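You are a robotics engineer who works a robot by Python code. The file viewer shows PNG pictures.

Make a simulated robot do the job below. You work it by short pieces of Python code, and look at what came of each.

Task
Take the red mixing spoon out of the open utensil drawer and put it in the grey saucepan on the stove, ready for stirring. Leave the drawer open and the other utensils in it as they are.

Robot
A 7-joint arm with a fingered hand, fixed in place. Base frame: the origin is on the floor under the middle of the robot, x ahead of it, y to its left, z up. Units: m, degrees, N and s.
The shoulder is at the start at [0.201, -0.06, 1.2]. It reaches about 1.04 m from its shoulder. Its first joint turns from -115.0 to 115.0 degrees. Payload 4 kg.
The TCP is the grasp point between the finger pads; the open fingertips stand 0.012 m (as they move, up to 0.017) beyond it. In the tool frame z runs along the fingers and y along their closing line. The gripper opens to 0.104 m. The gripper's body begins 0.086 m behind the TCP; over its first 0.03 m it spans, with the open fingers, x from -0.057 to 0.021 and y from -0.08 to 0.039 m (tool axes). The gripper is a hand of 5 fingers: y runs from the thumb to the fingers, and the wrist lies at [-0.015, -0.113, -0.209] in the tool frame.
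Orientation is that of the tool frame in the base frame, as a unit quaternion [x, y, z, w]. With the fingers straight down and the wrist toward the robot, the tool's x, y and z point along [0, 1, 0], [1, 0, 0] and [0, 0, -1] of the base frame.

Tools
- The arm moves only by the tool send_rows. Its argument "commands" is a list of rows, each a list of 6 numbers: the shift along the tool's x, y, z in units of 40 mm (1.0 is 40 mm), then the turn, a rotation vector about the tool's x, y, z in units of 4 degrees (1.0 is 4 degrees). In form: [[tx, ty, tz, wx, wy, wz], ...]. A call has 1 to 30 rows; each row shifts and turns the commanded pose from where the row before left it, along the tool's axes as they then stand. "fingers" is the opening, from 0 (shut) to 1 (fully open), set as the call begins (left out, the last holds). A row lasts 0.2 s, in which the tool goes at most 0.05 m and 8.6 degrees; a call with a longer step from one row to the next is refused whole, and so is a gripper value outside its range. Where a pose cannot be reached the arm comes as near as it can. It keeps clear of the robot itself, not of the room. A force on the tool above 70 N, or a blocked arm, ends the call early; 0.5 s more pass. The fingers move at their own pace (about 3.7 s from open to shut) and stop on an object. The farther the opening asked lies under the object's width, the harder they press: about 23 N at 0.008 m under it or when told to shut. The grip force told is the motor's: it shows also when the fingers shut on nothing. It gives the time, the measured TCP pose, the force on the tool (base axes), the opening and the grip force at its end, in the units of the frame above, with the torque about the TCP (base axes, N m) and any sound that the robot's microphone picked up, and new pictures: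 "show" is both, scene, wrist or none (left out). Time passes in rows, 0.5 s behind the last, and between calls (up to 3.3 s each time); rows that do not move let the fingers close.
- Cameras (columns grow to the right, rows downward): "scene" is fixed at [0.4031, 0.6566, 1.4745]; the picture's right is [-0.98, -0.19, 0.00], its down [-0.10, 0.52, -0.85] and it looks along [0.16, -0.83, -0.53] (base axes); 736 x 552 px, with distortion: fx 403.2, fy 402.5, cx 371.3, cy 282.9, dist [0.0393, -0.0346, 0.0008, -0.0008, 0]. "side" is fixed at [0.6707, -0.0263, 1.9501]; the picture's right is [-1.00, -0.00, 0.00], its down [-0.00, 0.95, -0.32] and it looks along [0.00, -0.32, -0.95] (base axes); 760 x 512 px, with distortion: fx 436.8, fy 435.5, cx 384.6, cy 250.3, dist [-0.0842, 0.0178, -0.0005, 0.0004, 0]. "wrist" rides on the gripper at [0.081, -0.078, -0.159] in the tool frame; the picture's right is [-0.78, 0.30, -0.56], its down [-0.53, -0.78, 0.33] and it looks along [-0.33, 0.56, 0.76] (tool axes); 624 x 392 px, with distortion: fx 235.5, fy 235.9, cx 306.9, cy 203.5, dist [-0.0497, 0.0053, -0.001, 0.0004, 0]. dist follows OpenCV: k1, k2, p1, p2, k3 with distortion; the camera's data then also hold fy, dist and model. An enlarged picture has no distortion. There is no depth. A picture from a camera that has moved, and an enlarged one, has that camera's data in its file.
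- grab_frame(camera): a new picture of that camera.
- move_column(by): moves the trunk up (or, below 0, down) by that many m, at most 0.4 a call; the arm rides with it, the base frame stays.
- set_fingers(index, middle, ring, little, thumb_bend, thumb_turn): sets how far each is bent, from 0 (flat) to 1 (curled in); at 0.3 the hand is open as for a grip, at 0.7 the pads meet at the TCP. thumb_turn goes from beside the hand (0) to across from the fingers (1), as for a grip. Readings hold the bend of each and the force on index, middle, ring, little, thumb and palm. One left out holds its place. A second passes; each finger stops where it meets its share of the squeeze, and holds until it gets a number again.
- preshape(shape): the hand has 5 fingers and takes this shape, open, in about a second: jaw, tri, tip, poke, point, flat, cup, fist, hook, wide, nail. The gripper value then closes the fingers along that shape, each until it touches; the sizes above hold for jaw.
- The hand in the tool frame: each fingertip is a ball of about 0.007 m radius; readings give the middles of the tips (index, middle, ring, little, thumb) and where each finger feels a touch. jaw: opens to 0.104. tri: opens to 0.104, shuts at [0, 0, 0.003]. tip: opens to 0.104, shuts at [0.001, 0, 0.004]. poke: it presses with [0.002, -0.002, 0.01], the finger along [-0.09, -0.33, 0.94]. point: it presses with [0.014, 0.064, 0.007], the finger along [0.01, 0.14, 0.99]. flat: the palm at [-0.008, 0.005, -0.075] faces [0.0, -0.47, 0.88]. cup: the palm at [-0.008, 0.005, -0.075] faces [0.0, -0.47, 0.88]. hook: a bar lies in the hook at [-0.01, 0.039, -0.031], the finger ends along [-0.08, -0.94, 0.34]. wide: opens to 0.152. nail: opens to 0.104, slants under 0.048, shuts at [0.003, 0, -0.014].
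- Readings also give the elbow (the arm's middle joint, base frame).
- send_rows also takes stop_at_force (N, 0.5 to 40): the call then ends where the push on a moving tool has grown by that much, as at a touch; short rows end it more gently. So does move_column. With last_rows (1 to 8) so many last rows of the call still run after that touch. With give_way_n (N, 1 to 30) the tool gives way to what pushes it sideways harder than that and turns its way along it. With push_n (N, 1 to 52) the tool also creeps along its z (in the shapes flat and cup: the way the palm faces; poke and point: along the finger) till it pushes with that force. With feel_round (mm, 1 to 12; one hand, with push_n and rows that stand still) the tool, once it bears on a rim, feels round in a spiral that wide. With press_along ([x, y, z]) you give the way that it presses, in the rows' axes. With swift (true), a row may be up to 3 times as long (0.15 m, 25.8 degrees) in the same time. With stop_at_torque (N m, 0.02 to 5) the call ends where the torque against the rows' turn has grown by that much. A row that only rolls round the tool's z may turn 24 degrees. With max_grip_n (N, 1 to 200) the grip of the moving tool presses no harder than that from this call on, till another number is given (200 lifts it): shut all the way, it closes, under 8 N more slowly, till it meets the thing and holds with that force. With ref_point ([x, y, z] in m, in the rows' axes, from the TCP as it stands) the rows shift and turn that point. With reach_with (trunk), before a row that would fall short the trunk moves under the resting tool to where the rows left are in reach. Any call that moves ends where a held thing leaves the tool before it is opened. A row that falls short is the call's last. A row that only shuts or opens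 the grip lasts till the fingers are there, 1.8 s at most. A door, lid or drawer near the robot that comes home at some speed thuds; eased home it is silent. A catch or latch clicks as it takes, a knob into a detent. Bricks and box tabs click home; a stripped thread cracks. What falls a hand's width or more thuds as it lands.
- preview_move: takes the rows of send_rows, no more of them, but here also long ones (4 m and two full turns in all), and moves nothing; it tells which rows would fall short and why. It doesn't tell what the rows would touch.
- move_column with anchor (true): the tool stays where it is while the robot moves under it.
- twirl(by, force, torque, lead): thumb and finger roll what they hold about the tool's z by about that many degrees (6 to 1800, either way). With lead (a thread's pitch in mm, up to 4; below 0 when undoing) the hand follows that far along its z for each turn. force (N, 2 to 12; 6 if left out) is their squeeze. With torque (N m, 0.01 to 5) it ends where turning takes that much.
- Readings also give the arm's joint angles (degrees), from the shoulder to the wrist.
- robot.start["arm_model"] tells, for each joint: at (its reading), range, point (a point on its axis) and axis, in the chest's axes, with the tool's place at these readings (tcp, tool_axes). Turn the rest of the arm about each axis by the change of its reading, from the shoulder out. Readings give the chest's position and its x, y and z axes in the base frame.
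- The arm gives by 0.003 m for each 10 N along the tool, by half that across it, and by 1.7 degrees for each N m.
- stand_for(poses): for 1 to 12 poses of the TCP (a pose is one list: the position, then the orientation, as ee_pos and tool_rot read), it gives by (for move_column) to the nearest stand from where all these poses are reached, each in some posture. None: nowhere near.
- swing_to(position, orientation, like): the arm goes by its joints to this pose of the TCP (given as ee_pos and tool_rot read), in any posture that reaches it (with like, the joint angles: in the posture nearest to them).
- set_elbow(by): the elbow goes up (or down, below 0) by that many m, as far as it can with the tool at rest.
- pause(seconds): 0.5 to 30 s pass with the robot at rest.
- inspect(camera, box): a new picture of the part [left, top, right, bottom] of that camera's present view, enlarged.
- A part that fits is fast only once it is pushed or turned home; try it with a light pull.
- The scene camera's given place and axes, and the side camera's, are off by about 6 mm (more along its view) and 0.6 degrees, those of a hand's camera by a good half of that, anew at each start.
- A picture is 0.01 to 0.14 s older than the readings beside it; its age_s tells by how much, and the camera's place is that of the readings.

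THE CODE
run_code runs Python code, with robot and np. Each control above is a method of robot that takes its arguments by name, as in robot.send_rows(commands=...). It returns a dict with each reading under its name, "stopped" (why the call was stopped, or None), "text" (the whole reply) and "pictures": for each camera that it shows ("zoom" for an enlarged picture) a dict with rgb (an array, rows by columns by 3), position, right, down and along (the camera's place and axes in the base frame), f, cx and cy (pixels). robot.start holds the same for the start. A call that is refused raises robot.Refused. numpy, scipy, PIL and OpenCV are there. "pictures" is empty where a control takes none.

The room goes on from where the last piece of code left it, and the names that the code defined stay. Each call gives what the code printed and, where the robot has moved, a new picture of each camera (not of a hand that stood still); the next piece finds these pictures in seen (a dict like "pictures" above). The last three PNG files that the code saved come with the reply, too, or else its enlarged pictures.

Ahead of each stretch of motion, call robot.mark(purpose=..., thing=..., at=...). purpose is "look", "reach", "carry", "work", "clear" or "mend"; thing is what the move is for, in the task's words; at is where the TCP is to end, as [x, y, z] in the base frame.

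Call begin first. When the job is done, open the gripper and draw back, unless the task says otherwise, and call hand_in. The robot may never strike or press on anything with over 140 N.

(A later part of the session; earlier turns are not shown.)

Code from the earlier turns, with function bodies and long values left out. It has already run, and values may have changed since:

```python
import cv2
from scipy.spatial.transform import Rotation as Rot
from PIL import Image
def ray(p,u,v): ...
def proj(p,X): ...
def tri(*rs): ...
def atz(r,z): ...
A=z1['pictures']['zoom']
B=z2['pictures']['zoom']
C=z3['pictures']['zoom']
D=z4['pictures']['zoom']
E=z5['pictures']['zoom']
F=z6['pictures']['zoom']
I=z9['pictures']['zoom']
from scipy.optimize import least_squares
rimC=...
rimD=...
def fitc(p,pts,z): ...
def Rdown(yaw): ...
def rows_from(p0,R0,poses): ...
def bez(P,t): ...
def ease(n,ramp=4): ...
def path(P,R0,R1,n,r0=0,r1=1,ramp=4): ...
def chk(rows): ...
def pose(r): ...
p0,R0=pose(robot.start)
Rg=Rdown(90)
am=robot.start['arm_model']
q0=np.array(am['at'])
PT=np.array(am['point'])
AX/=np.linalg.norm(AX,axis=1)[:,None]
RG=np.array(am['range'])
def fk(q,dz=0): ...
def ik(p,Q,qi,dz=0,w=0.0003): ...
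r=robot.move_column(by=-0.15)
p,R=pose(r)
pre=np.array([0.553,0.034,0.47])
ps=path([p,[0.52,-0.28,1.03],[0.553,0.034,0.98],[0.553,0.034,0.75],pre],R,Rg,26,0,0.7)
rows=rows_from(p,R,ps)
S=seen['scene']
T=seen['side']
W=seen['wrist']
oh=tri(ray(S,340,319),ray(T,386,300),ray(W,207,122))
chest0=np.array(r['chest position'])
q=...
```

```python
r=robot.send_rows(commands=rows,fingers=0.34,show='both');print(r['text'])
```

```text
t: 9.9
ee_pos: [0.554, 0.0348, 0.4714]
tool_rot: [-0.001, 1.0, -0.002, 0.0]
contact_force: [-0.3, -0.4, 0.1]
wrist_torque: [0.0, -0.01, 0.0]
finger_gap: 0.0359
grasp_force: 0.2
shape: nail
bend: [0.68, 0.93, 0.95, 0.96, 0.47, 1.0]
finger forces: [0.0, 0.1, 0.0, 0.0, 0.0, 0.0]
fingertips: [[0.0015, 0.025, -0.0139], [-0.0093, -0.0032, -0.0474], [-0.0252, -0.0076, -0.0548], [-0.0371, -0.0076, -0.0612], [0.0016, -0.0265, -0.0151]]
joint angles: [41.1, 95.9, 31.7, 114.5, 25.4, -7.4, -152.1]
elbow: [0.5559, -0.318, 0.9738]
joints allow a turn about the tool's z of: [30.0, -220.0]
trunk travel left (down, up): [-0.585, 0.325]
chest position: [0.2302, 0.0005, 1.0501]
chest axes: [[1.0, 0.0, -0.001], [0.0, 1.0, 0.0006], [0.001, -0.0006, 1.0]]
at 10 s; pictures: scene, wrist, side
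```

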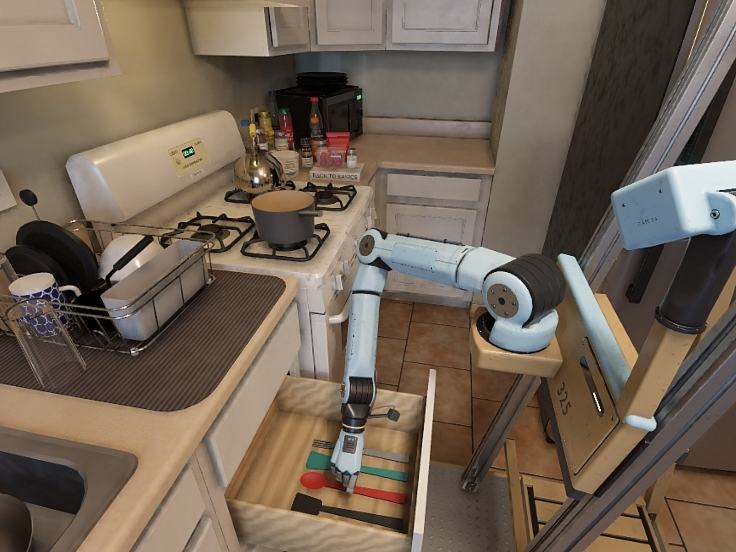

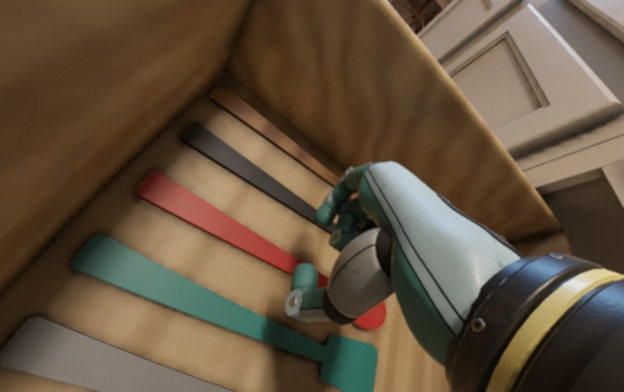

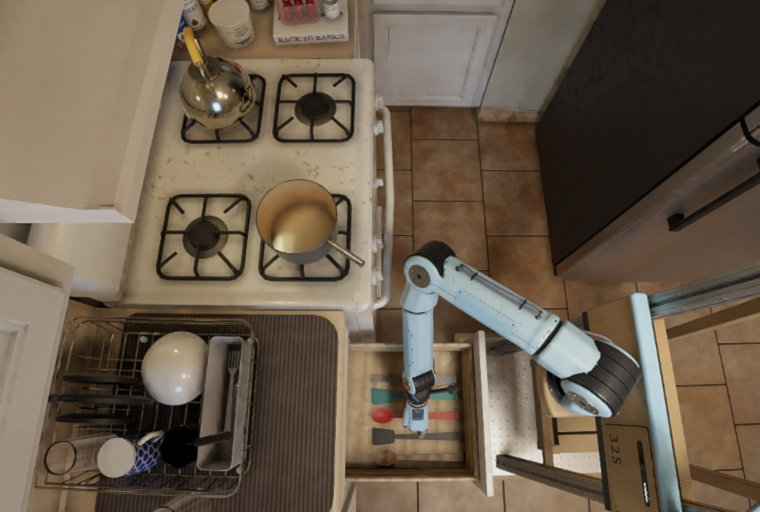

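```python
np.set_printoptions(precision=4,suppress=True,linewidth=200)
W1=seen['wrist']
J=robot.inspect(camera='wrist',box=[60,110,400,392])['pictures']['zoom']
K_=robot.inspect(camera='scene',box=[290,430,420,530])['pictures']['zoom']
L=robot.inspect(camera='side',box=[360,380,470,460])['pictures']['zoom']
def redmask(p):
    a=p['rgb'].astype(float);return ((a[...,0]>1.75*a[...,1])&(a[...,0]>60)&(a[...,1]<1.35*a[...,2]+4)).astype(np.uint8)
def outline(p,minarea=200):
    cs,_=cv2.findContours(redmask(p),cv2.RETR_EXTERNAL,cv2.CHAIN_APPROX_NONE)
    return np.concatenate([c[:,0] for c in cs if cv2.contourArea(c)>minarea])
o=outline(J)
for z in (0.395,0.40,0.405):
    P=np.array([atz(ray(J,*u),z) for u in o]);print(z,'x range',P[:,0].min(),P[:,0].max())
    for x in (0.44,0.47,0.5,0.53,0.55):
        s=P[abs(P[:,0]-x)<0.002];print('  ',x,s[:,1].min().round(4),s[:,1].max().round(4),((s[:,1].min()+s[:,1].max())/2).round(4))
```

```text
0.395 x range 0.4169844768791029 0.7439322360535844
   0.44 0.0308 0.0588 0.0448
   0.47 0.0318 0.0577 0.0447
   0.5 0.0327 0.0572 0.0449
   0.53 0.0337 0.0562 0.0449
   0.55 0.0343 0.0557 0.045
0.4 x range 0.4181420967239643 0.7381216598376086
   0.44 0.0292 0.0566 0.0429
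   0.47 0.0302 0.0555 0.0428
   0.5 0.0311 0.0551 0.0431
   0.53 0.032 0.054 0.043
   0.55 0.0327 0.0534 0.043
0.405 x range 0.4192997165688257 0.7323110836216327
   0.44 0.0276 0.0544 0.041
   0.47 0.0286 0.0534 0.041
   0.5 0.0295 0.0529 0.0412
   0.53 0.0305 0.0519 0.0412
   0.55 0.0312 0.0514 0.0413
at 10 s; pictures: 036_zoom.png, 037_zoom.png, 038_zoom.png
```

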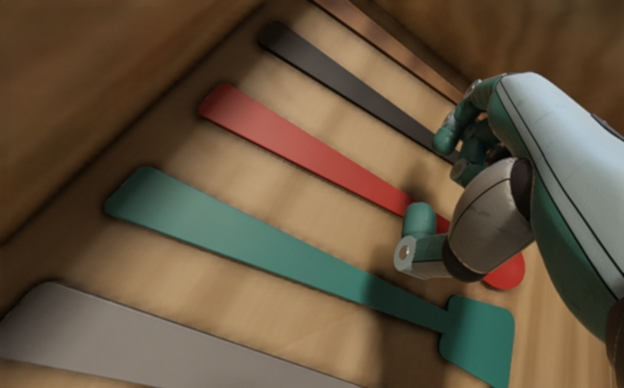

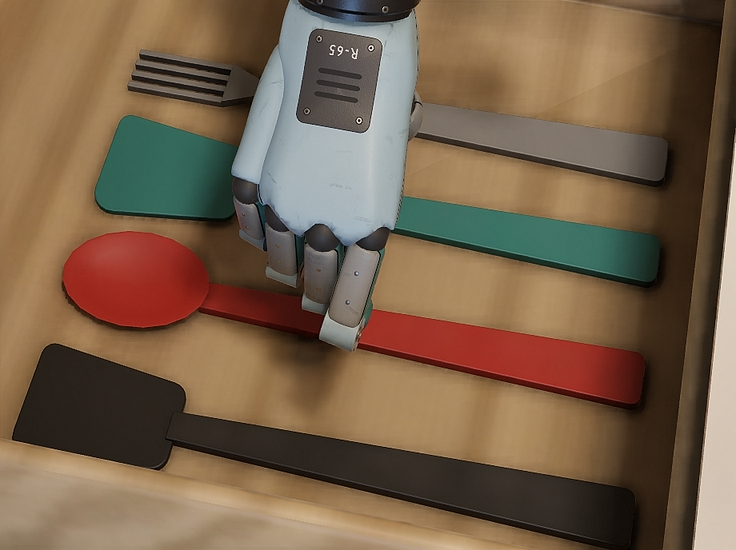

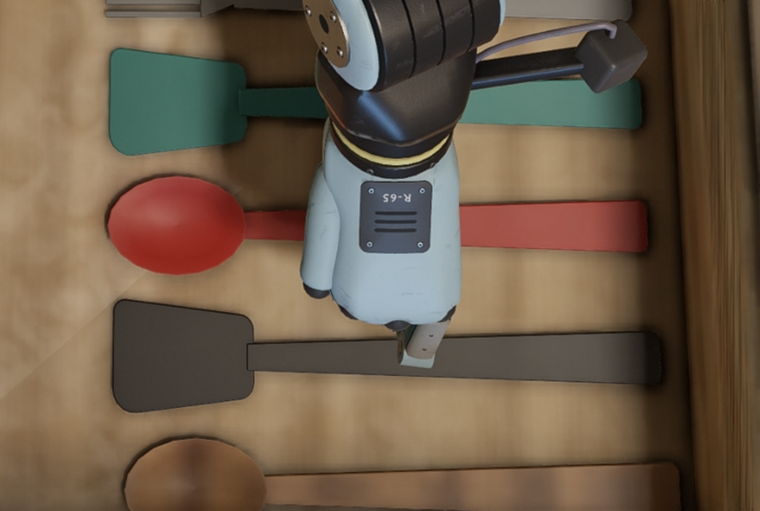

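```python
pW0,RW0=pose(robot.start);pW1,RW1=pose(r)
obs={
'red end':[('side',A,(514,235)),('scene',B,(580,374)),('w1',J,(207,95))],
'green end':[('side',A,(510,164)),('scene',B,(592,283)),('w1',J,(119,186))],
'black end':[('side',A,(521,310)),('scene',B,(573,481)),('w1',J,(265,30))],
'fork end':[('side',A,(504,103)),('scene',B,(598,207)),('w1',J,(18,303))],
'green neck':[('side',A,(282,163)),('scene',B,(268,226)),('w0',F,(411,197)),('w1',J,(448,323))],
'red neck':[('side',A,(284,234)),('scene',B,(245,313)),('w0',F,(356,167))],
'black neck':[('side',A,(286,309)),('scene',B,(217,413)),('w0',F,(295,136))],
'fork tip':[('side',A,(205,91)),('scene',B,(193,124)),('w0',F,(505,191))],
'pan handle':[('side',C,(588,407)),('scene',D,(533,241)),('w0',robot.start['pictures']['wrist'],(239,66))],
'front corner':[('side',I,(526,52)),('scene',E,(649,54))],
'front corner2':[('side',I,(555,471)),('scene',E,(609,499))],
}
names=list(obs)
def corr(kind,rr,x):
    o,d=rr
    if kind=='side': return o+x[0:3],Rot.from_rotvec(x[3:6]).apply(d)
    if kind=='scene': return o+x[6:9],Rot.from_rotvec(x[9:12]).apply(d)
    Rt={'w0':RW0,'w1':RW1}[kind] if isinstance(kind,str) else kind
    return o+Rt.apply(x[12:15]),Rot.from_rotvec(Rt.apply(x[15:18])).apply(d)
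RAYS={n:[(k,ray(p_,*uv)) for k,p_,uv in obs[n]] for n in names}
def res(x):
    out=list(x[:18]/np.repeat([0.005,0.008,0.005,0.008,0.003,0.005],3))
    for i,n in enumerate(names):
        X=x[18+3*i:21+3*i]
        for k,rr in RAYS[n]:
            o,d=corr(k,rr,x);v=(X-o)/np.linalg.norm(X-o)
            out+=list(np.cross(v,d)/{'side':0.0007,'scene':0.0008,'w0':0.003,'w1':0.004}[k])
    return np.array(out)
x0=np.r_[np.zeros(18),np.concatenate([tri(*[rr for _,rr in RAYS[n]])[0] for n in names])]
sol=least_squares(res,x0);xs=sol.x
cov=np.linalg.inv(sol.jac.T@sol.jac);sd=np.sqrt(np.diag(cov))
print(sol.cost,xs[:18].reshape(6,3))
for i,n in enumerate(names): print(n,xs[18+3*i:21+3*i],sd[18+3*i:21+3*i])
tips=pW1+RW1.apply(np.array(r['fingertips']));print(tips[[0,4]],proj(J,tips[[0,4]]),proj(K_,tips[[0,4]]),proj(L,tips[[0,4]]))
M=robot.inspect(camera='wrist',box=[260,170,400,340])['pictures']['zoom'];print(proj(M,tips[[0,4]]),M['f'])
```

```text
6.905899805583585 [[-0.001  -0.0004 -0.0004]
 [ 0.0014  0.0028 -0.0011]
 [-0.0038 -0.001   0.0023]
 [-0.0066  0.005  -0.0057]
 [-0.0002 -0.0016  0.0007]
 [ 0.0003  0.0056 -0.0015]]
red end [0.419  0.0343 0.4189] [0.002  0.002  0.0039]
green end [ 0.4185 -0.0292  0.4169] [0.002  0.0019 0.0043]
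black end [0.416  0.0996 0.4184] [0.002  0.0021 0.0037]
fork end [ 0.4214 -0.0836  0.4182] [0.0021 0.002  0.0046]
green neck [ 0.6384 -0.0289  0.4182] [0.0022 0.0022 0.0037]
red neck [0.6364 0.0339 0.4168] [0.0022 0.0023 0.0044]
black neck [0.6352 0.0993 0.4163] [0.0022 0.0023 0.0043]
fork tip [ 0.7124 -0.0964  0.4164] [0.0024 0.0025 0.0046]
pan handle [ 0.7128 -0.2964  1.0695] [0.0027 0.0023 0.0031]
front corner [ 0.3797 -0.2138  0.6553] [0.0022 0.002  0.0038]
front corner2 [0.3811 0.235  0.6542] [0.002  0.0022 0.0037]
[[0.5524 0.0599 0.4852]
 [0.5525 0.0084 0.4866]] [[442.4899 143.1662]
 [419.6735 218.4629]] [[388.1569 275.1581]
 [411.2223 174.7308]] [[422.0432 288.2661]
 [419.4679 181.0845]]
[[294.8265 105.2439]
 [254.7934 237.358 ]] 526.9
at 10 s; pictures: 039_zoom.png
```

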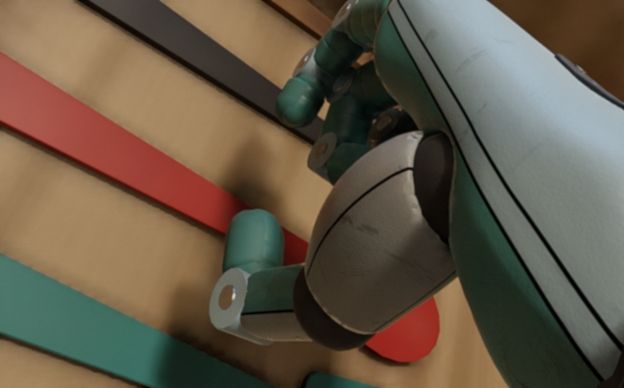

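```python
robot.mark(purpose='reach',thing='red mixing spoon',at=[0.549,0.035,0.404])
p,R=pose(r)
ps=path([p,[0.549,0.0352,0.44],[0.549,0.0352,0.416]],R,Rg,5,0,0.6,ramp=2)
rows=rows_from(p,R,ps);chk(rows)
r=robot.send_rows(commands=rows);print(r['text'])
if r['stopped'] is None and abs(r['contact_force'][2])<2:
    r=robot.send_rows(commands=[[0]*6]*5,push_n=3,show='both');print(r['text'])
M=robot.inspect(camera='wrist',box=[220,160,420,340])['pictures']['zoom']
K_=robot.inspect(camera='scene',box=[290,440,420,540])['pictures']['zoom']
```

```text
5 rows, max step 0.016376090736573163 max turn 0.10676420357247689
t: 11.4
ee_pos: [0.5494, 0.0357, 0.416]
tool_rot: [0.0, 1.0, 0.002, -0.002]
contact_force: [-0.1, 0.2, 0.4]
wrist_torque: [0.01, -0.04, 0.0]
finger_gap: 0.0359
grasp_force: 0.0
shape: nail
bend: [0.68, 0.93, 0.95, 0.96, 0.47, 1.0]
finger forces: [0.0, 0.0, 0.1, 0.0, 0.0, 0.0]
fingertips: [[0.0015, 0.025, -0.0139], [-0.0093, -0.0032, -0.0474], [-0.0252, -0.0076, -0.0548], [-0.0371, -0.0076, -0.0612], [0.0016, -0.0265, -0.0151]]
joint angles: [40.8, 102.5, 29.9, 106.9, 21.9, -4.9, -152.2]
elbow: [0.5508, -0.3109, 0.925]
joints allow a turn about the tool's z of: [20.0, -220.0]
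trunk travel left (down, up): [-0.585, 0.325]
chest position: [0.2302, 0.0005, 1.0501]
chest axes: [[1.0, 0.0, -0.001], [0.0, 1.0, 0.0006], [0.001, -0.0006, 1.0]]
t: 13.1
ee_pos: [0.5503, 0.0361, 0.4109]
tool_rot: [0.001, 1.0, 0.004, 0.0]
contact_force: [0.2, -0.3, 3.1]
mean force: [-0.03, 0.06, 1.09]
wrist_torque: [0.05, 0.03, -0.05]
finger_gap: 0.036
grasp_force: 0.0
shape: nail
bend: [0.68, 0.93, 0.95, 0.96, 0.47, 1.0]
finger forces: [3.2, 0.0, 0.0, 0.0, 0.4, 0.0]
fingertips: [[0.0013, 0.0239, -0.0144], [-0.0093, -0.0032, -0.0474], [-0.0252, -0.0076, -0.0548], [-0.0371, -0.0076, -0.0612], [0.0016, -0.0265, -0.0151]]
touch: [[0.0059, 0.0213, -0.0073], -, -, -, [0.001, -0.0269, -0.0074]]
joint angles: [40.7, 103.0, 29.8, 106.2, 21.6, -4.6, -152.1]
elbow: [0.5523, -0.3073, 0.9194]
joints allow a turn about the tool's z of: [10.0, -220.0]
trunk travel left (down, up): [-0.585, 0.325]
chest position: [0.2301, 0.0005, 1.0501]
chest axes: [[1.0, 0.0, -0.0009], [0.0, 1.0, 0.0006], [0.0009, -0.0006, 1.0]]
at 13 s; pictures: scene, wrist, side, 042_zoom.png, 043_zoom.png
```

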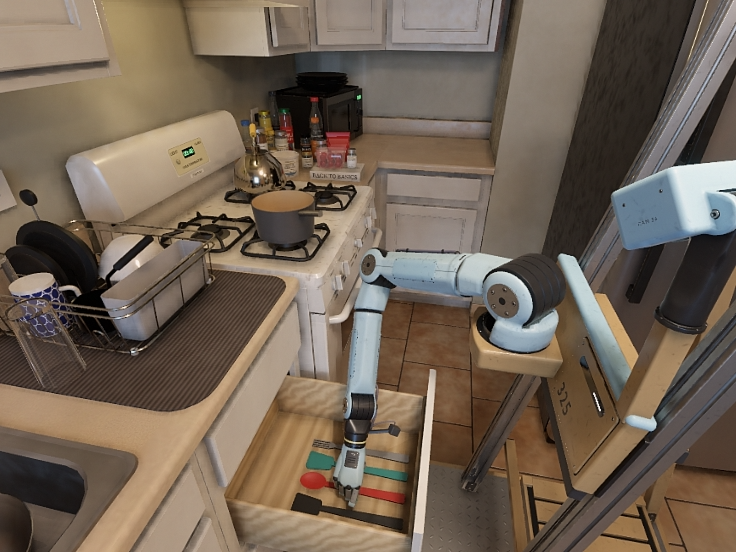

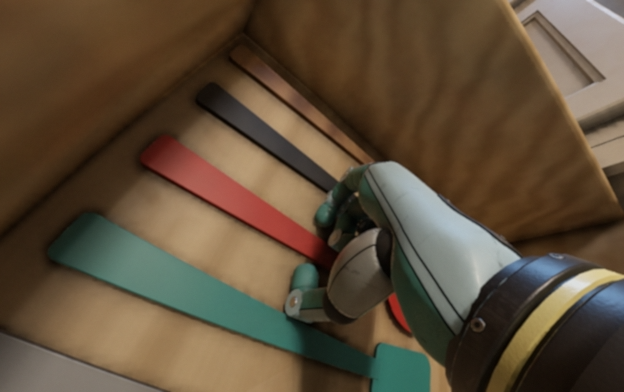

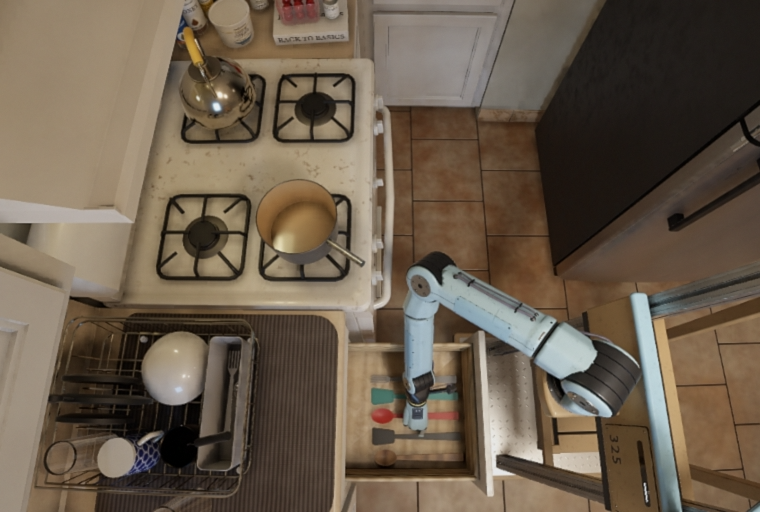

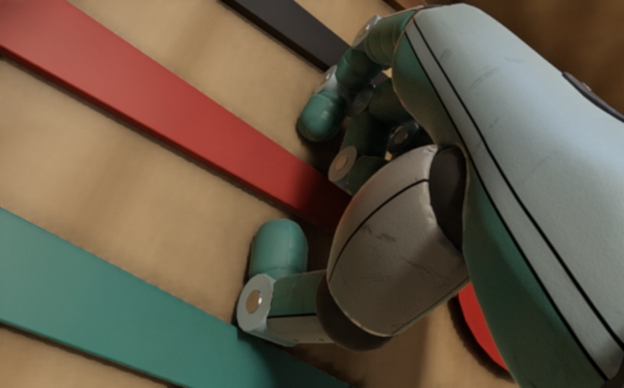

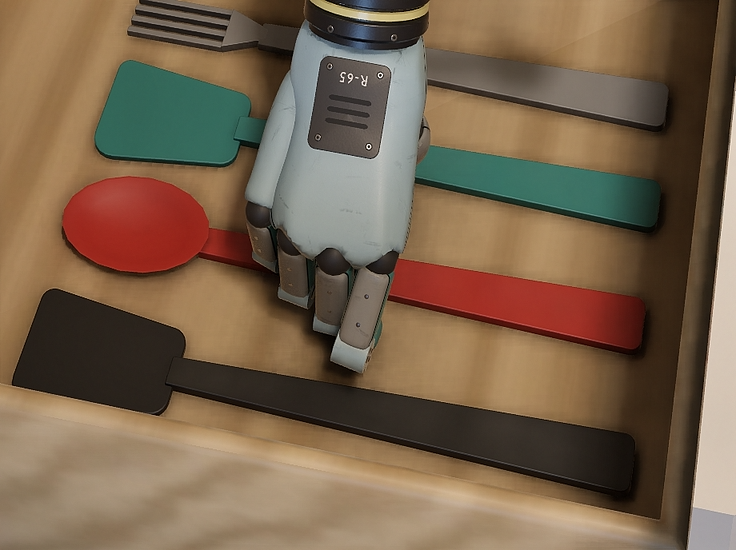

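```python
W2=seen['wrist'];r_touch=r
J2=robot.inspect(camera='wrist',box=[30,70,440,392])['pictures']['zoom']
r=robot.send_rows(commands=[[0]*6]*5,fingers=0,max_grip_n=5,push_n=3);print(r['text'])
M=robot.inspect(camera='wrist',box=[220,160,420,340])['pictures']['zoom']
K_=robot.inspect(camera='scene',box=[290,440,420,540])['pictures']['zoom']
```

```text
t: 15.5
ee_pos: [0.5501, 0.0356, 0.4113]
tool_rot: [0.001, 1.0, 0.003, -0.001]
contact_force: [0.1, -0.5, 4.0]
mean force: [0.61, -0.65, 3.73]
wrist_torque: [0.02, 0.02, 0.0]
finger_gap: 0.0135
grasp_force: 5.2
shape: nail
bend: [0.73, 0.99, 1.0, 1.0, 0.5, 1.0]
finger forces: [6.1, 0.1, 0.0, 0.0, 6.5, 0.1]
fingertips: [[0.0043, 0.0141, -0.0138], [-0.0091, -0.0038, -0.0555], [-0.0246, -0.0066, -0.0629], [-0.0373, -0.0074, -0.069], [0.0034, -0.0159, -0.0161]]
touch: [[0.0025, 0.0093, -0.0101], -, -, -, [0.0024, -0.0105, -0.0114]]
joint angles: [40.7, 103.0, 29.8, 106.3, 21.6, -4.7, -152.1]
elbow: [0.5523, -0.3073, 0.9194]
joints allow a turn about the tool's z of: [10.0, -220.0]
trunk travel left (down, up): [-0.585, 0.325]
chest position: [0.2301, 0.0004, 1.0501]
chest axes: [[1.0, 0.0, -0.0009], [0.0, 1.0, 0.0006], [0.0009, -0.0006, 1.0]]
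at 16 s; pictures: scene, wrist, side, 045_zoom.png, 047_zoom.png, 048_zoom.png
```

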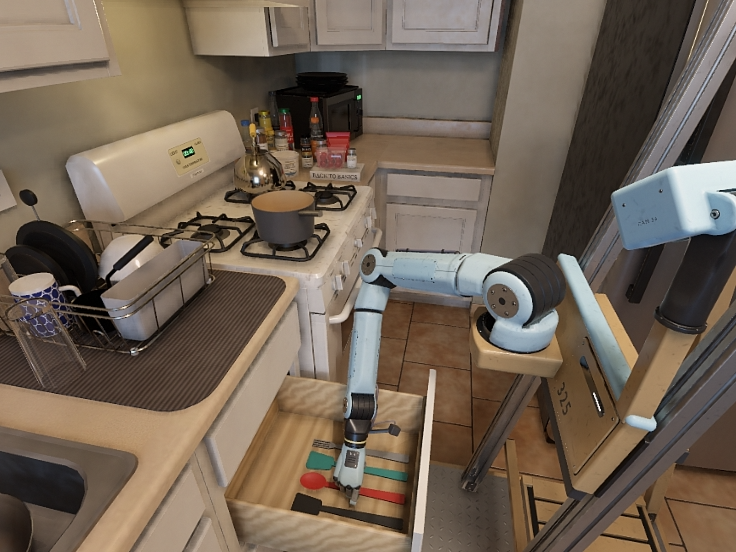

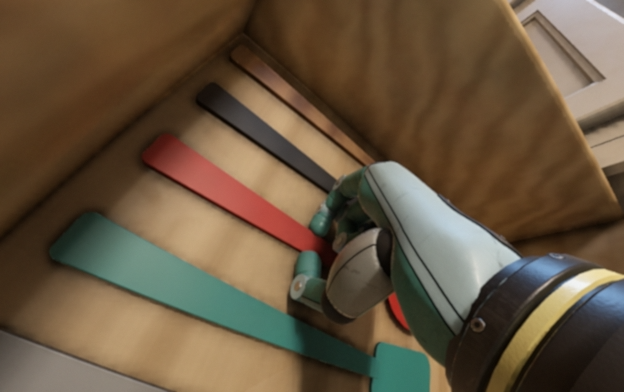

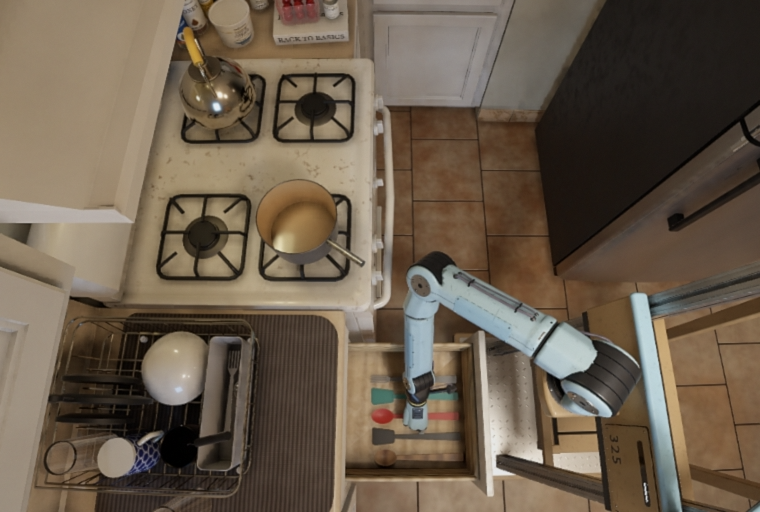

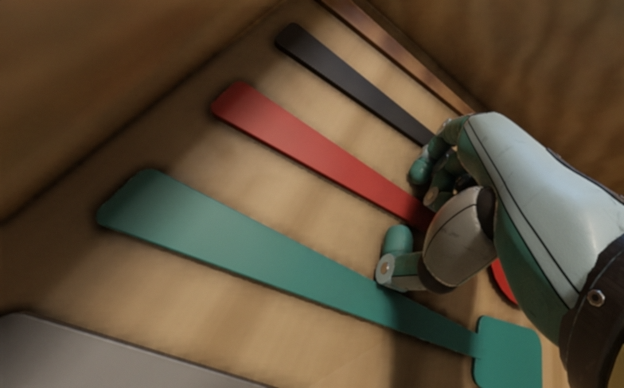

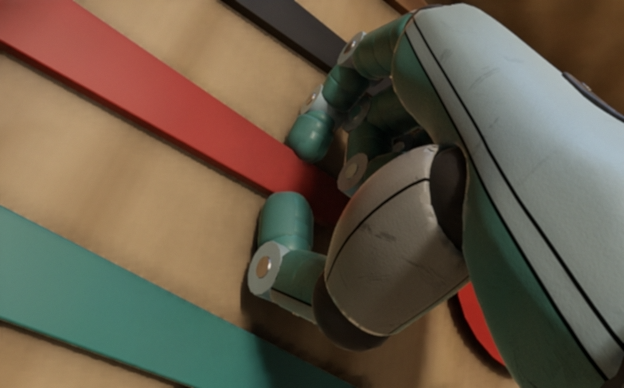

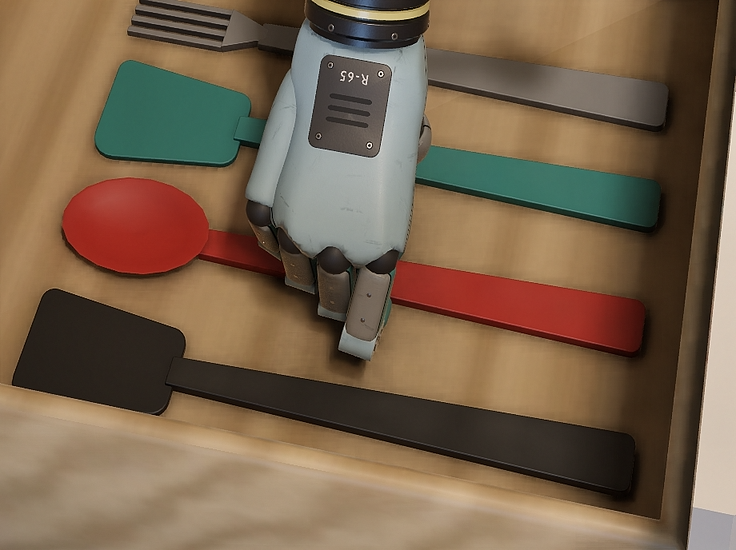

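```python
r_grip=r
robot.mark(purpose='carry',thing='red mixing spoon',at=[0.55,0.036,0.451])
r=robot.send_rows(commands=[[0,0,-0.2,0,0,0]]*5);print(r['text'])
M=robot.inspect(camera='wrist',box=[220,160,420,340])['pictures']['zoom']
K2=robot.inspect(camera='scene',box=[290,440,420,540])['pictures']['zoom']
L2=robot.inspect(camera='side',box=[360,380,470,460])['pictures']['zoom']
```

```text
t: 17.1
ee_pos: [0.5504, 0.0347, 0.451]
tool_rot: [0.001, 1.0, 0.003, -0.001]
contact_force: [0.6, 0.4, -0.2]
wrist_torque: [0.0, -0.03, 0.03]
finger_gap: 0.0133
grasp_force: 4.8
shape: nail
bend: [0.73, 0.99, 1.0, 1.0, 0.5, 1.0]
finger forces: [3.9, 0.1, 0.1, 0.1, 4.4, 0.1]
fingertips: [[0.0037, 0.0129, -0.0137], [-0.0088, -0.0027, -0.0573], [-0.025, -0.006, -0.064], [-0.0366, -0.0059, -0.0692], [0.0034, -0.0159, -0.0161]]
touch: [[0.001, 0.0078, -0.0086], -, -, -, [0.0001, -0.0107, -0.0078]]
joint angles: [41.2, 98.4, 30.8, 112.2, 21.6, -6.4, -149.9]
elbow: [0.5551, -0.3169, 0.9544]
joints allow a turn about the tool's z of: [30.0, -220.0]
trunk travel left (down, up): [-0.585, 0.325]
chest position: [0.2302, 0.0005, 1.0501]
chest axes: [[1.0, 0.0, -0.001], [0.0, 1.0, 0.0006], [0.001, -0.0006, 1.0]]
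at 17 s; pictures: scene, wrist, side, 051_zoom.png, 052_zoom.png, 053_zoom.png
```

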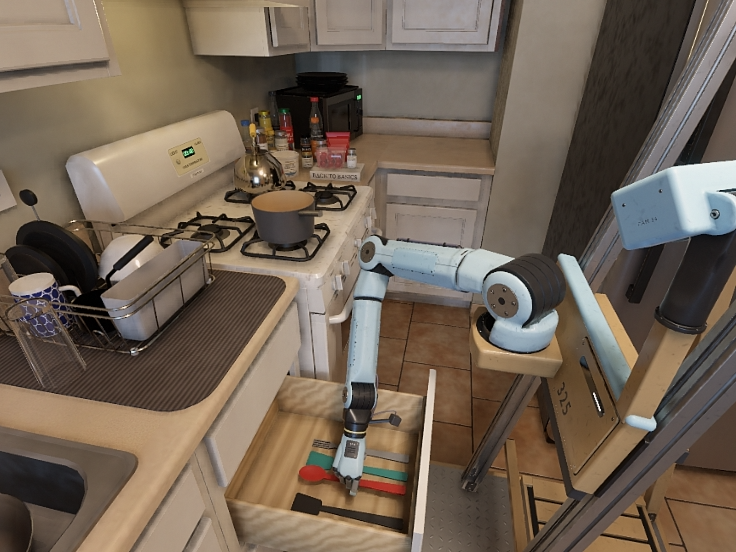

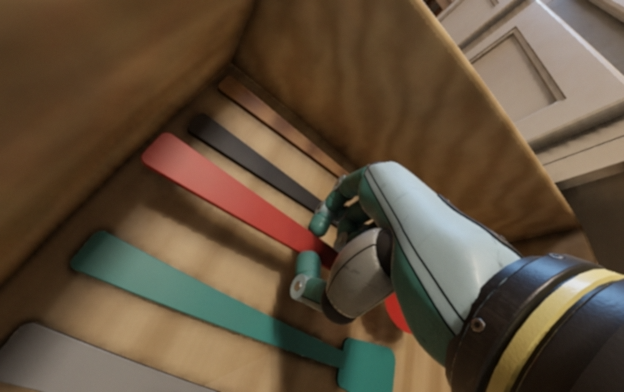

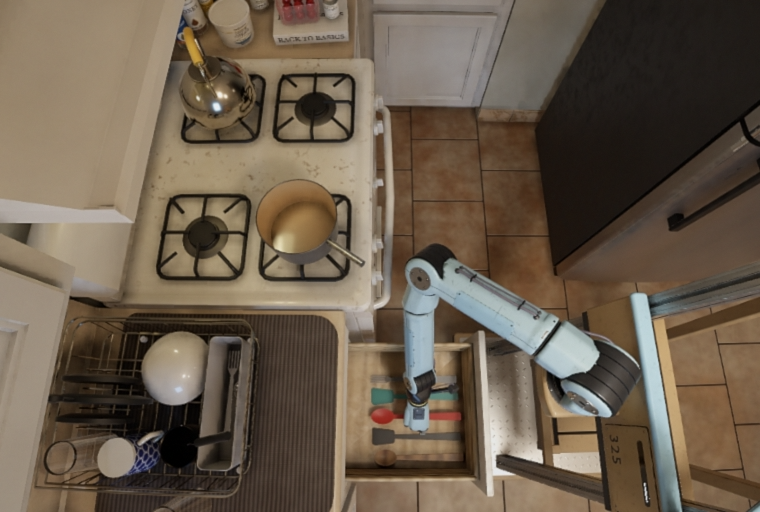

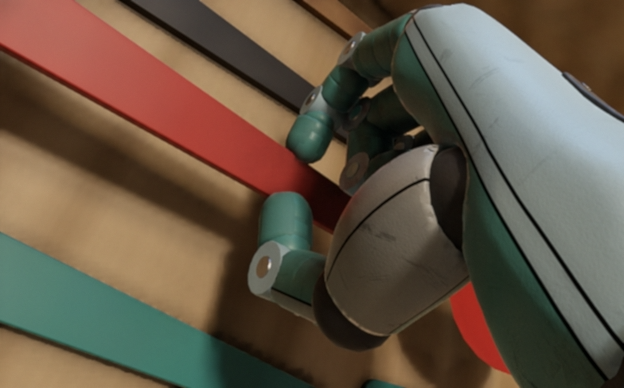

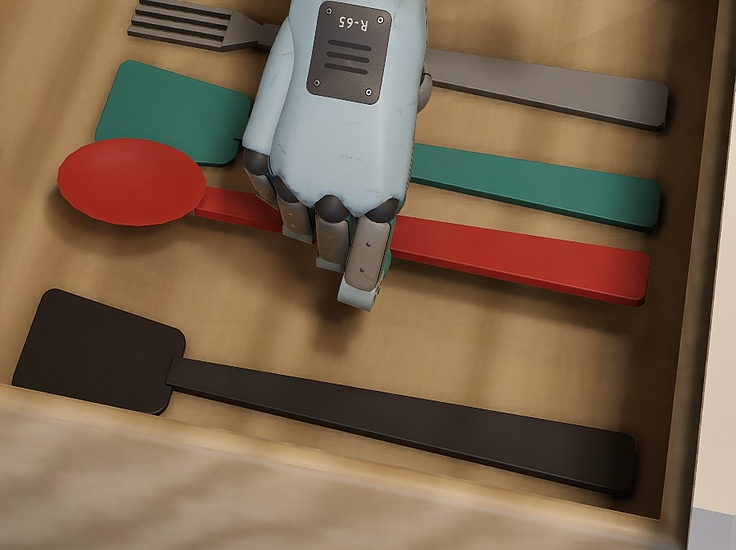

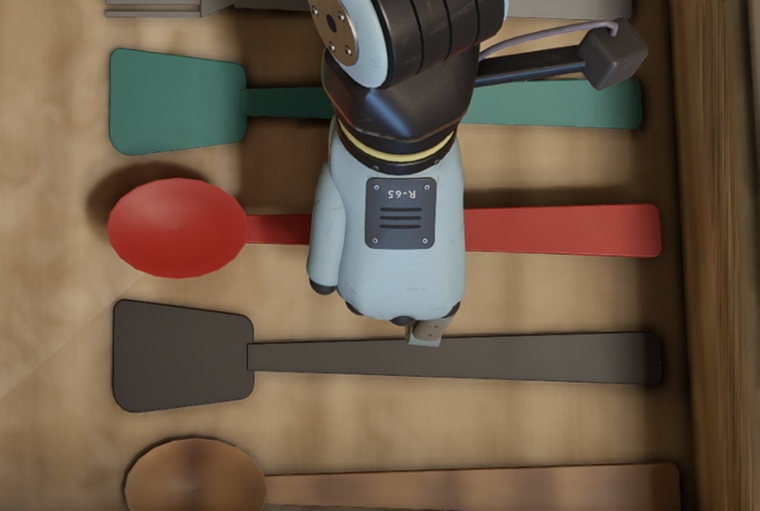

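```python
a1=robot.inspect(camera='wrist',box=[275,205,355,285])['pictures']['zoom']
b1=robot.inspect(camera='wrist',box=[130,120,430,345])['pictures']['zoom']
r=robot.pause(seconds=1.5);print(r['text'])
a2=robot.inspect(camera='wrist',box=[275,205,355,285])['pictures']['zoom']
b2=robot.inspect(camera='wrist',box=[130,120,430,345])['pictures']['zoom']
def blobs(p):
    n,lab,st,c=cv2.connectedComponentsWithStats(redmask(p));return [(int(st[i,4]),c[i].round(2)) for i in range(1,n) if st[i,4]>300]
print(blobs(b1),blobs(b2))
Image.fromarray(np.vstack([a1['rgb'],a2['rgb']])).save('cmp1.png');Image.fromarray(np.vstack([b1['rgb'],b2['rgb']])).save('cmp2.png')
```

```text
t: 18.6
ee_pos: [0.5504, 0.0348, 0.451]
tool_rot: [0.001, 1.0, 0.003, -0.001]
contact_force: [0.2, -0.3, -0.8]
mean force: [-0.22, 0.07, -0.66]
wrist_torque: [0.0, 0.04, -0.01]
finger_gap: 0.0133
grasp_force: 4.8
shape: nail
bend: [0.73, 0.99, 1.0, 1.0, 0.5, 1.0]
finger forces: [4.1, 0.0, 0.0, 0.0, 4.4, 0.0]
fingertips: [[0.0037, 0.0129, -0.0137], [-0.0088, -0.0027, -0.0573], [-0.025, -0.006, -0.064], [-0.0366, -0.0059, -0.0692], [0.0034, -0.0159, -0.0161]]
touch: [[0.0014, 0.0079, -0.0088], -, -, -, [0.0, -0.0101, -0.0078]]
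joint angles: [41.2, 98.4, 30.8, 112.2, 21.6, -6.4, -149.9]
elbow: [0.5551, -0.3169, 0.9544]
trunk travel left (down, up): [-0.585, 0.325]
chest position: [0.2302, 0.0005, 1.0501]
chest axes: [[1.0, 0.0, -0.001], [0.0, 1.0, 0.0006], [0.001, -0.0006, 1.0]]
[(13881, array([231.9 , 128.87])), (1335, array([510.96, 325.51]))] [(13918, array([232.22, 128.94])), (1349, array([510.93, 325.71]))]
at 19 s; pictures: scene, wrist, side, cmp1.png, cmp2.png
```

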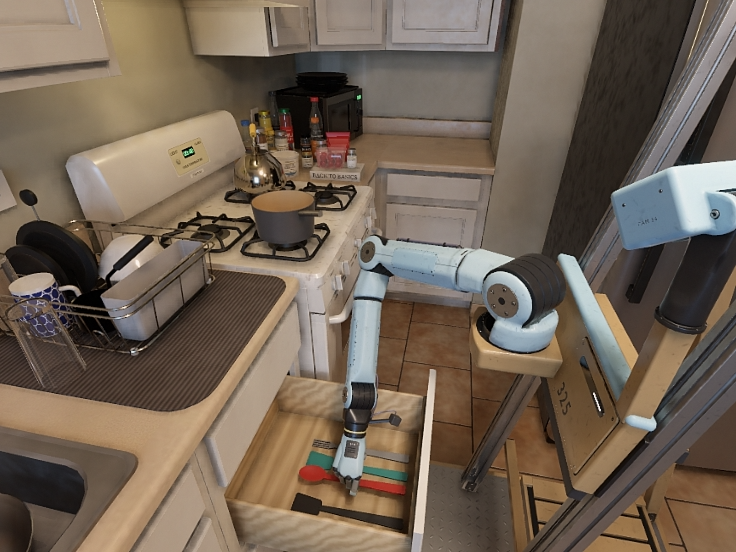

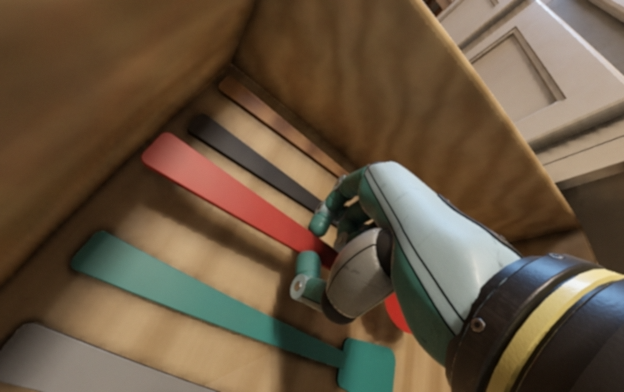

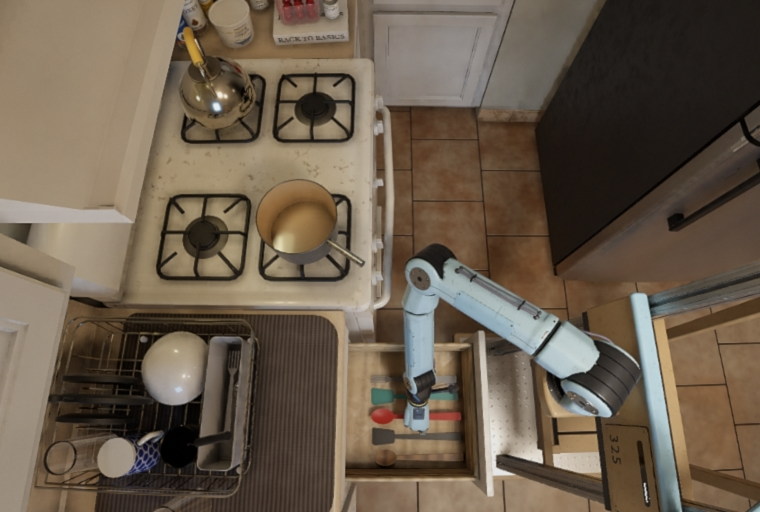

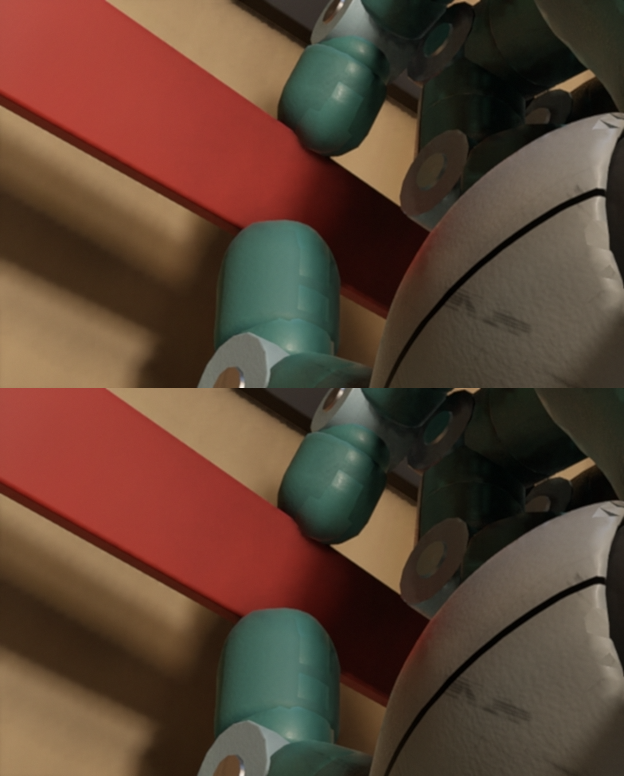

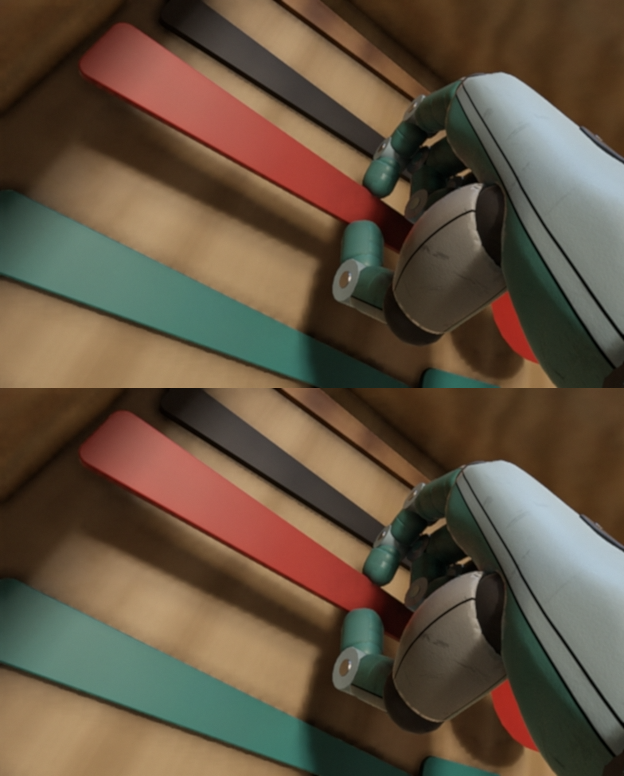

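```python
pW2,RW2=pose(r_touch)
RTS={'w0':RW0,'w1':RW1,'w2':RW2,'wc':RW0}
def corr(kind,rr,x):
    o,d=rr
    if kind=='side': return o+x[0:3],Rot.from_rotvec(x[3:6]).apply(d)
    if kind=='scene': return o+x[6:9],Rot.from_rotvec(x[9:12]).apply(d)
    Rt=RTS[kind]
    return o+Rt.apply(x[12:15]),Rot.from_rotvec(Rt.apply(x[15:18])).apply(d)
for n,uv in [('red end',(222,92)),('green end',(115,190)),('black end',(282,31)),('green neck',(483,345))]: RAYS[n].append(('w2',ray(J2,*uv)))
SIG={'side':0.0007,'scene':0.0008,'w0':0.003,'wc':0.003,'w1':0.004,'w2':0.004,'w3':0.004}
RIM=[('side',ray(C,*u)) for u in rimC[::2]]+[('scene',ray(D,*u)) for u in rimD[::2]]
def res(x):
    out=list(x[:18]/np.repeat([0.005,0.008,0.005,0.008,0.003,0.005],3))
    for i,n in enumerate(names):
        X=x[18+3*i:21+3*i]
        for k,rr in RAYS[n]:
            o,d=corr(k,rr,x);v=(X-o)/np.linalg.norm(X-o);out+=list(np.cross(v,d)/SIG[k])
        if n.endswith('end') or n.endswith('neck'): out.append((X[2]-0.4245)/0.004)
    c=x[-4:]
    for k,rr in RIM:
        P=atz(corr(k,rr,x),c[2]);out.append((np.linalg.norm(P[:2]-c[:2])-c[3])/0.0015)
    return np.array(out)
sol=least_squares(res,np.r_[xs[:18+3*len(names)],0.87,-0.42,1.05,0.092]);xs=sol.x
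sd=np.sqrt(np.diag(np.linalg.inv(sol.jac.T@sol.jac)))
print(sol.cost,xs[:18].reshape(6,3))
for i,n in enumerate(names): print(n,xs[18+3*i:21+3*i],sd[18+3*i:21+3*i])
print('rim',xs[-4:],sd[-4:])
def tri2(ps_,a,pc,b): return tri(corr('side',ray(ps_,*a),xs),corr('scene',ray(pc,*b),xs))
p,R=pose(r)
for n,a,b in [('tip',(108,227),(57,176)),('neck',(247,229),(201,202)),('end',(661,230),(647,274))]:
    X,e=tri2(L2,a,K2,b);print(n,X,e,R.inv().apply(X-p))
S0=robot.start['pictures']['scene'];T0=robot.start['pictures']['side']
print('hood',tri2(T0,(134,221),S0,(270,55)))
print('counter edge',atz(corr('side',ray(I,187,250),xs),0.915),'upper drawer',atz(corr('side',ray(I,197,250),xs),0.8))
```

```text
14.480757878303823 [[-0.0001 -0.0005 -0.0016]
 [ 0.0013  0.0042  0.0005]
 [-0.0029 -0.0036  0.0035]
 [-0.0075  0.0071 -0.0038]
 [ 0.0005 -0.0022 -0.0025]
 [-0.0004  0.0059 -0.0016]]
red end [0.4187 0.0332 0.4244] [0.0019 0.0019 0.0018]
green end [ 0.4183 -0.03    0.4233] [0.002  0.0018 0.002 ]
black end [0.4157 0.0981 0.4232] [0.0019 0.0019 0.0017]
fork end [ 0.4214 -0.0837  0.4246] [0.002  0.0019 0.0023]
green neck [ 0.637  -0.0286  0.4248] [0.0021 0.0021 0.0018]
red neck [0.6351 0.0336 0.4231] [0.0021 0.0022 0.0023]
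black neck [0.6337 0.0987 0.4227] [0.0021 0.0022 0.0023]
fork tip [ 0.711  -0.0961  0.4222] [0.0023 0.0024 0.0029]
pan handle [ 0.7129 -0.2951  1.0725] [0.0026 0.0022 0.0023]
front corner [ 0.3804 -0.2135  0.6608] [0.0022 0.002  0.0025]
front corner2 [0.381  0.2333 0.659 ] [0.002  0.002  0.0026]
rim [ 0.8637 -0.4137  1.0539  0.0915] [0.0031 0.0029 0.0025 0.0005]
tip [0.7087 0.0337 0.4546] [0.0010533943620873007, 0.0010533943620870438] [-0.1583 -0.0008 -0.0039]
neck [0.6355 0.0344 0.4564] [0.0007897794846196583, 0.0007897794846197747] [-0.0851 -0.0002 -0.0056]
end [0.4193 0.0343 0.4649] [0.0003937741812806674, 0.0003937741812806785] [ 0.1312 -0.0007 -0.0137]
hood (array([ 0.8736, -0.2441,  1.4673]), [0.09210978350311794, 0.09210978350311784])
counter edge [0.7607 0.0035 0.915 ] upper drawer [0.7605 0.0068 0.8   ]
at 19 s; pictures: none, as the robot has not moved
```

```python
PAN=xs[-4:].copy()
TIP=np.array([-0.1583,-0.001,-0.004]);END=np.array([0.131,-0.001,-0.0137])
def Rpt(yaw,tilt): return Rdown(yaw)*Rot.from_euler('y',tilt,degrees=True)
YAW=5
hdir=Rdown(YAW).apply([-1,0,0])
Rab=Rpt(YAW,32)
tip_ab=np.r_[PAN[:2],1.075]+0.04*hdir
pab=tip_ab-Rab.apply(TIP);print('above',pab)
p,R=pose(r)
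CP=[p,[0.565,0.035,0.75],[0.54,0.045,1.0],[0.58,-0.02,1.2],[0.80,-0.26,1.27],pab]
ts=np.linspace(0,1,600);X=np.array([bez(CP,t) for t in ts]);s=np.r_[0,np.cumsum(np.linalg.norm(np.diff(X,axis=0),axis=1))];print(s[-1])
def sm(u): u=np.clip(u,0,1);return 0.5*u+0.5*u*u*(3-2*u)
ps=[]
for e in ease(30,4):
    q=bez(CP,np.interp(e*s[-1],s,ts))
    ps.append((q,Rpt(90+(YAW-90)*sm((e-0.18)/0.72),32*sm((e-0.58)/0.42))))
rows=rows_from(p,R,ps);chk(rows)
ha,hb=np.array([0.713,-0.295,1.0725]),np.array([0.793,-0.356,1.043])
HP=np.linspace(ha,hb,15);th=np.linspace(0,2*np.pi,120);RP=np.c_[PAN[0]+PAN[3]*np.cos(th),PAN[1]+PAN[3]*np.sin(th),np.full(120,PAN[2])]
from scipy.spatial.distance import cdist
qq=np.array(r['joint angles'])
for i,(q,Q) in enumerate(ps):
    SP=q+Q.apply(np.linspace(TIP,END,30));qq,_,_=ik(q,Q,qq)
    print(i,q.round(3),'tip',SP[0].round(3),'end',SP[-1].round(3),'d_handle %.3f d_rim %.3f'%(cdist(SP,HP).min(),cdist(SP,RP).min()),qq.round(0))
print(robot.preview_move(commands=rows)['text'])
```

```text
above [ 0.8563 -0.3176  1.1555]
1.0588878703021685
30 rows, max step 0.04010945344763459 max turn 5.906723705881546
0 [0.551 0.035 0.458] tip [0.709 0.034 0.462] end [0.42  0.034 0.472] d_handle 0.693 d_rim 0.704 [  41.   98.   31.  113.   22.   -7. -150.]
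1 [0.551 0.035 0.475] tip [0.71  0.034 0.479] end [0.42  0.034 0.489] d_handle 0.678 d_rim 0.690 [  41.   95.   31.  115.   22.   -7. -149.]
2 [0.552 0.035 0.502] tip [0.711 0.034 0.506] end [0.421 0.034 0.516] d_handle 0.655 d_rim 0.668 [  41.   92.   32.  119.   24.   -8. -148.]
3 [0.554 0.035 0.539] tip [0.712 0.034 0.543] end [0.423 0.034 0.553] d_handle 0.623 d_rim 0.637 [  41.   87.   34.  123.   25.   -8. -147.]
4 [0.554 0.035 0.579] tip [0.713 0.034 0.583] end [0.423 0.034 0.593] d_handle 0.589 d_rim 0.605 [  42.   82.   35.  127.   27.   -8. -146.]
5 [0.555 0.035 0.619] tip [0.713 0.034 0.623] end [0.424 0.034 0.633] d_handle 0.556 d_rim 0.575 [  42.   76.   37.  131.   29.   -6. -144.]
6 [0.556 0.034 0.659] tip [0.714 0.03  0.663] end [0.425 0.036 0.673] d_handle 0.523 d_rim 0.543 [  43.   71.   40.  135.   31.   -5. -142.]
7 [0.557 0.033 0.7  ] tip [0.715 0.021 0.704] end [0.426 0.041 0.713] d_handle 0.486 d_rim 0.508 [  45.   65.   43.  138.   34.   -5. -139.]
8 [0.558 0.032 0.74 ] tip [0.715 0.01  0.744] end [0.428 0.048 0.753] d_handle 0.449 d_rim 0.474 [  47.   60.   47.  141.   37.   -5. -136.]
9 [0.559 0.029 0.78 ] tip [ 0.714 -0.003  0.784] end [0.431 0.054 0.793] d_handle 0.411 d_rim 0.439 [  50.   54.   52.  144.   41.   -3. -132.]
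10 [0.562 0.026 0.82 ] tip [ 0.714 -0.019  0.824] end [0.435 0.06  0.833] d_handle 0.372 d_rim 0.403 [  54.   47.   56.  145.   45.   -1. -129.]
11 [0.565 0.021 0.859] tip [ 0.713 -0.036  0.863] end [0.442 0.066 0.873] d_handle 0.333 d_rim 0.368 [  58.   39.   61.  146.   49.    3. -124.]
12 [0.569 0.014 0.899] tip [ 0.711 -0.056  0.903] end [0.451 0.07  0.912] d_handle 0.294 d_rim 0.334 [  64.   30.   65.  146.   52.    9. -120.]
13 [0.575 0.006 0.937] tip [ 0.71  -0.077  0.941] end [0.462 0.073 0.951] d_handle 0.255 d_rim 0.300 [  71.   20.   70.  145.   55.   17. -115.]
14 [ 0.583 -0.005  0.975] tip [ 0.709 -0.1    0.979] end [0.477 0.073 0.989] d_handle 0.216 d_rim 0.269 [  79.    7.   74.  143.   61.   28. -114.]
15 [ 0.593 -0.018  1.012] tip [ 0.709 -0.125  1.016] end [0.495 0.07  1.026] d_handle 0.180 d_rim 0.239 [  79.   -6.   66.  141.   65.   41. -111.]
16 [ 0.605 -0.033  1.047] tip [ 0.71  -0.151  1.051] end [0.516 0.063 1.061] d_handle 0.146 d_rim 0.213 [  80.  -12.   61.  137.   64.   48. -104.]
17 [ 0.619 -0.051  1.08 ] tip [ 0.713 -0.179  1.079] end [0.54  0.053 1.097] d_handle 0.117 d_rim 0.189 [ 82. -14.  60. 132.  61.  52. -96.]
18 [ 0.636 -0.072  1.11 ] tip [ 0.718 -0.207  1.103] end [0.568 0.039 1.132] d_handle 0.093 d_rim 0.169 [ 85. -13.  60. 127.  57.  55. -87.]
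19 [ 0.655 -0.095  1.136] tip [ 0.724 -0.237  1.121] end [0.598 0.02  1.165] d_handle 0.077 d_rim 0.150 [ 89. -10.  63. 121.  53.  55. -77.]
20 [ 0.677 -0.12   1.159] tip [ 0.733 -0.266  1.135] end [ 0.63  -0.002  1.195] d_handle 0.072 d_rim 0.133 [ 90.  -3.  65. 115.  45.  54. -66.]
21 [ 0.7   -0.147  1.177] tip [ 0.744 -0.295  1.144] end [ 0.663 -0.028  1.221] d_handle 0.078 d_rim 0.118 [ 86.   5.  64. 109.  36.  52. -54.]
22 [ 0.725 -0.175  1.191] tip [ 0.758 -0.324  1.148] end [ 0.697 -0.057  1.243] d_handle 0.087 d_rim 0.105 [ 80.  11.  60. 102.  30.  52. -44.]
23 [ 0.751 -0.204  1.199] tip [ 0.774 -0.352  1.147] end [ 0.731 -0.088  1.259] d_handle 0.095 d_rim 0.095 [ 75.  17.  56.  95.  25.  54. -37.]
24 [ 0.778 -0.234  1.202] tip [ 0.793 -0.379  1.141] end [ 0.765 -0.121  1.268] d_handle 0.100 d_rim 0.088 [ 71.  23.  53.  89.  22.  55. -32.]
25 [ 0.805 -0.263  1.198] tip [ 0.817 -0.405  1.13 ] end [ 0.794 -0.153  1.27 ] d_handle 0.102 d_rim 0.087 [ 67.  29.  50.  82.  20.  57. -29.]
26 [ 0.829 -0.289  1.187] tip [ 0.84  -0.428  1.112] end [ 0.819 -0.182  1.264] d_handle 0.107 d_rim 0.087 [ 64.  35.  48.  74.  18.  60. -28.]
27 [ 0.845 -0.306  1.173] tip [ 0.856 -0.443  1.095] end [ 0.835 -0.201  1.252] d_handle 0.109 d_rim 0.074 [ 62.  39.  47.  70.  17.  61. -28.]
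28 [ 0.853 -0.315  1.161] tip [ 0.864 -0.451  1.081] end [ 0.843 -0.211  1.242] d_handle 0.108 d_rim 0.061 [ 61.  41.  46.  68.  17.  62. -28.]
29 [ 0.856 -0.318  1.155] tip [ 0.867 -0.454  1.075] end [ 0.846 -0.214  1.237] d_handle 0.107 d_rim 0.056 [ 61.  42.  46.  68.  17.  62. -28.]
every row is in reach
fingertips at the last pose, as now bent (base frame): [[0.864, -0.32, 1.171], [0.852, -0.355, 1.202], [0.849, -0.373, 1.199], [0.85, -0.385, 1.197], [0.835, -0.324, 1.172]]
at 19 s; pictures: scene, wrist, side
```

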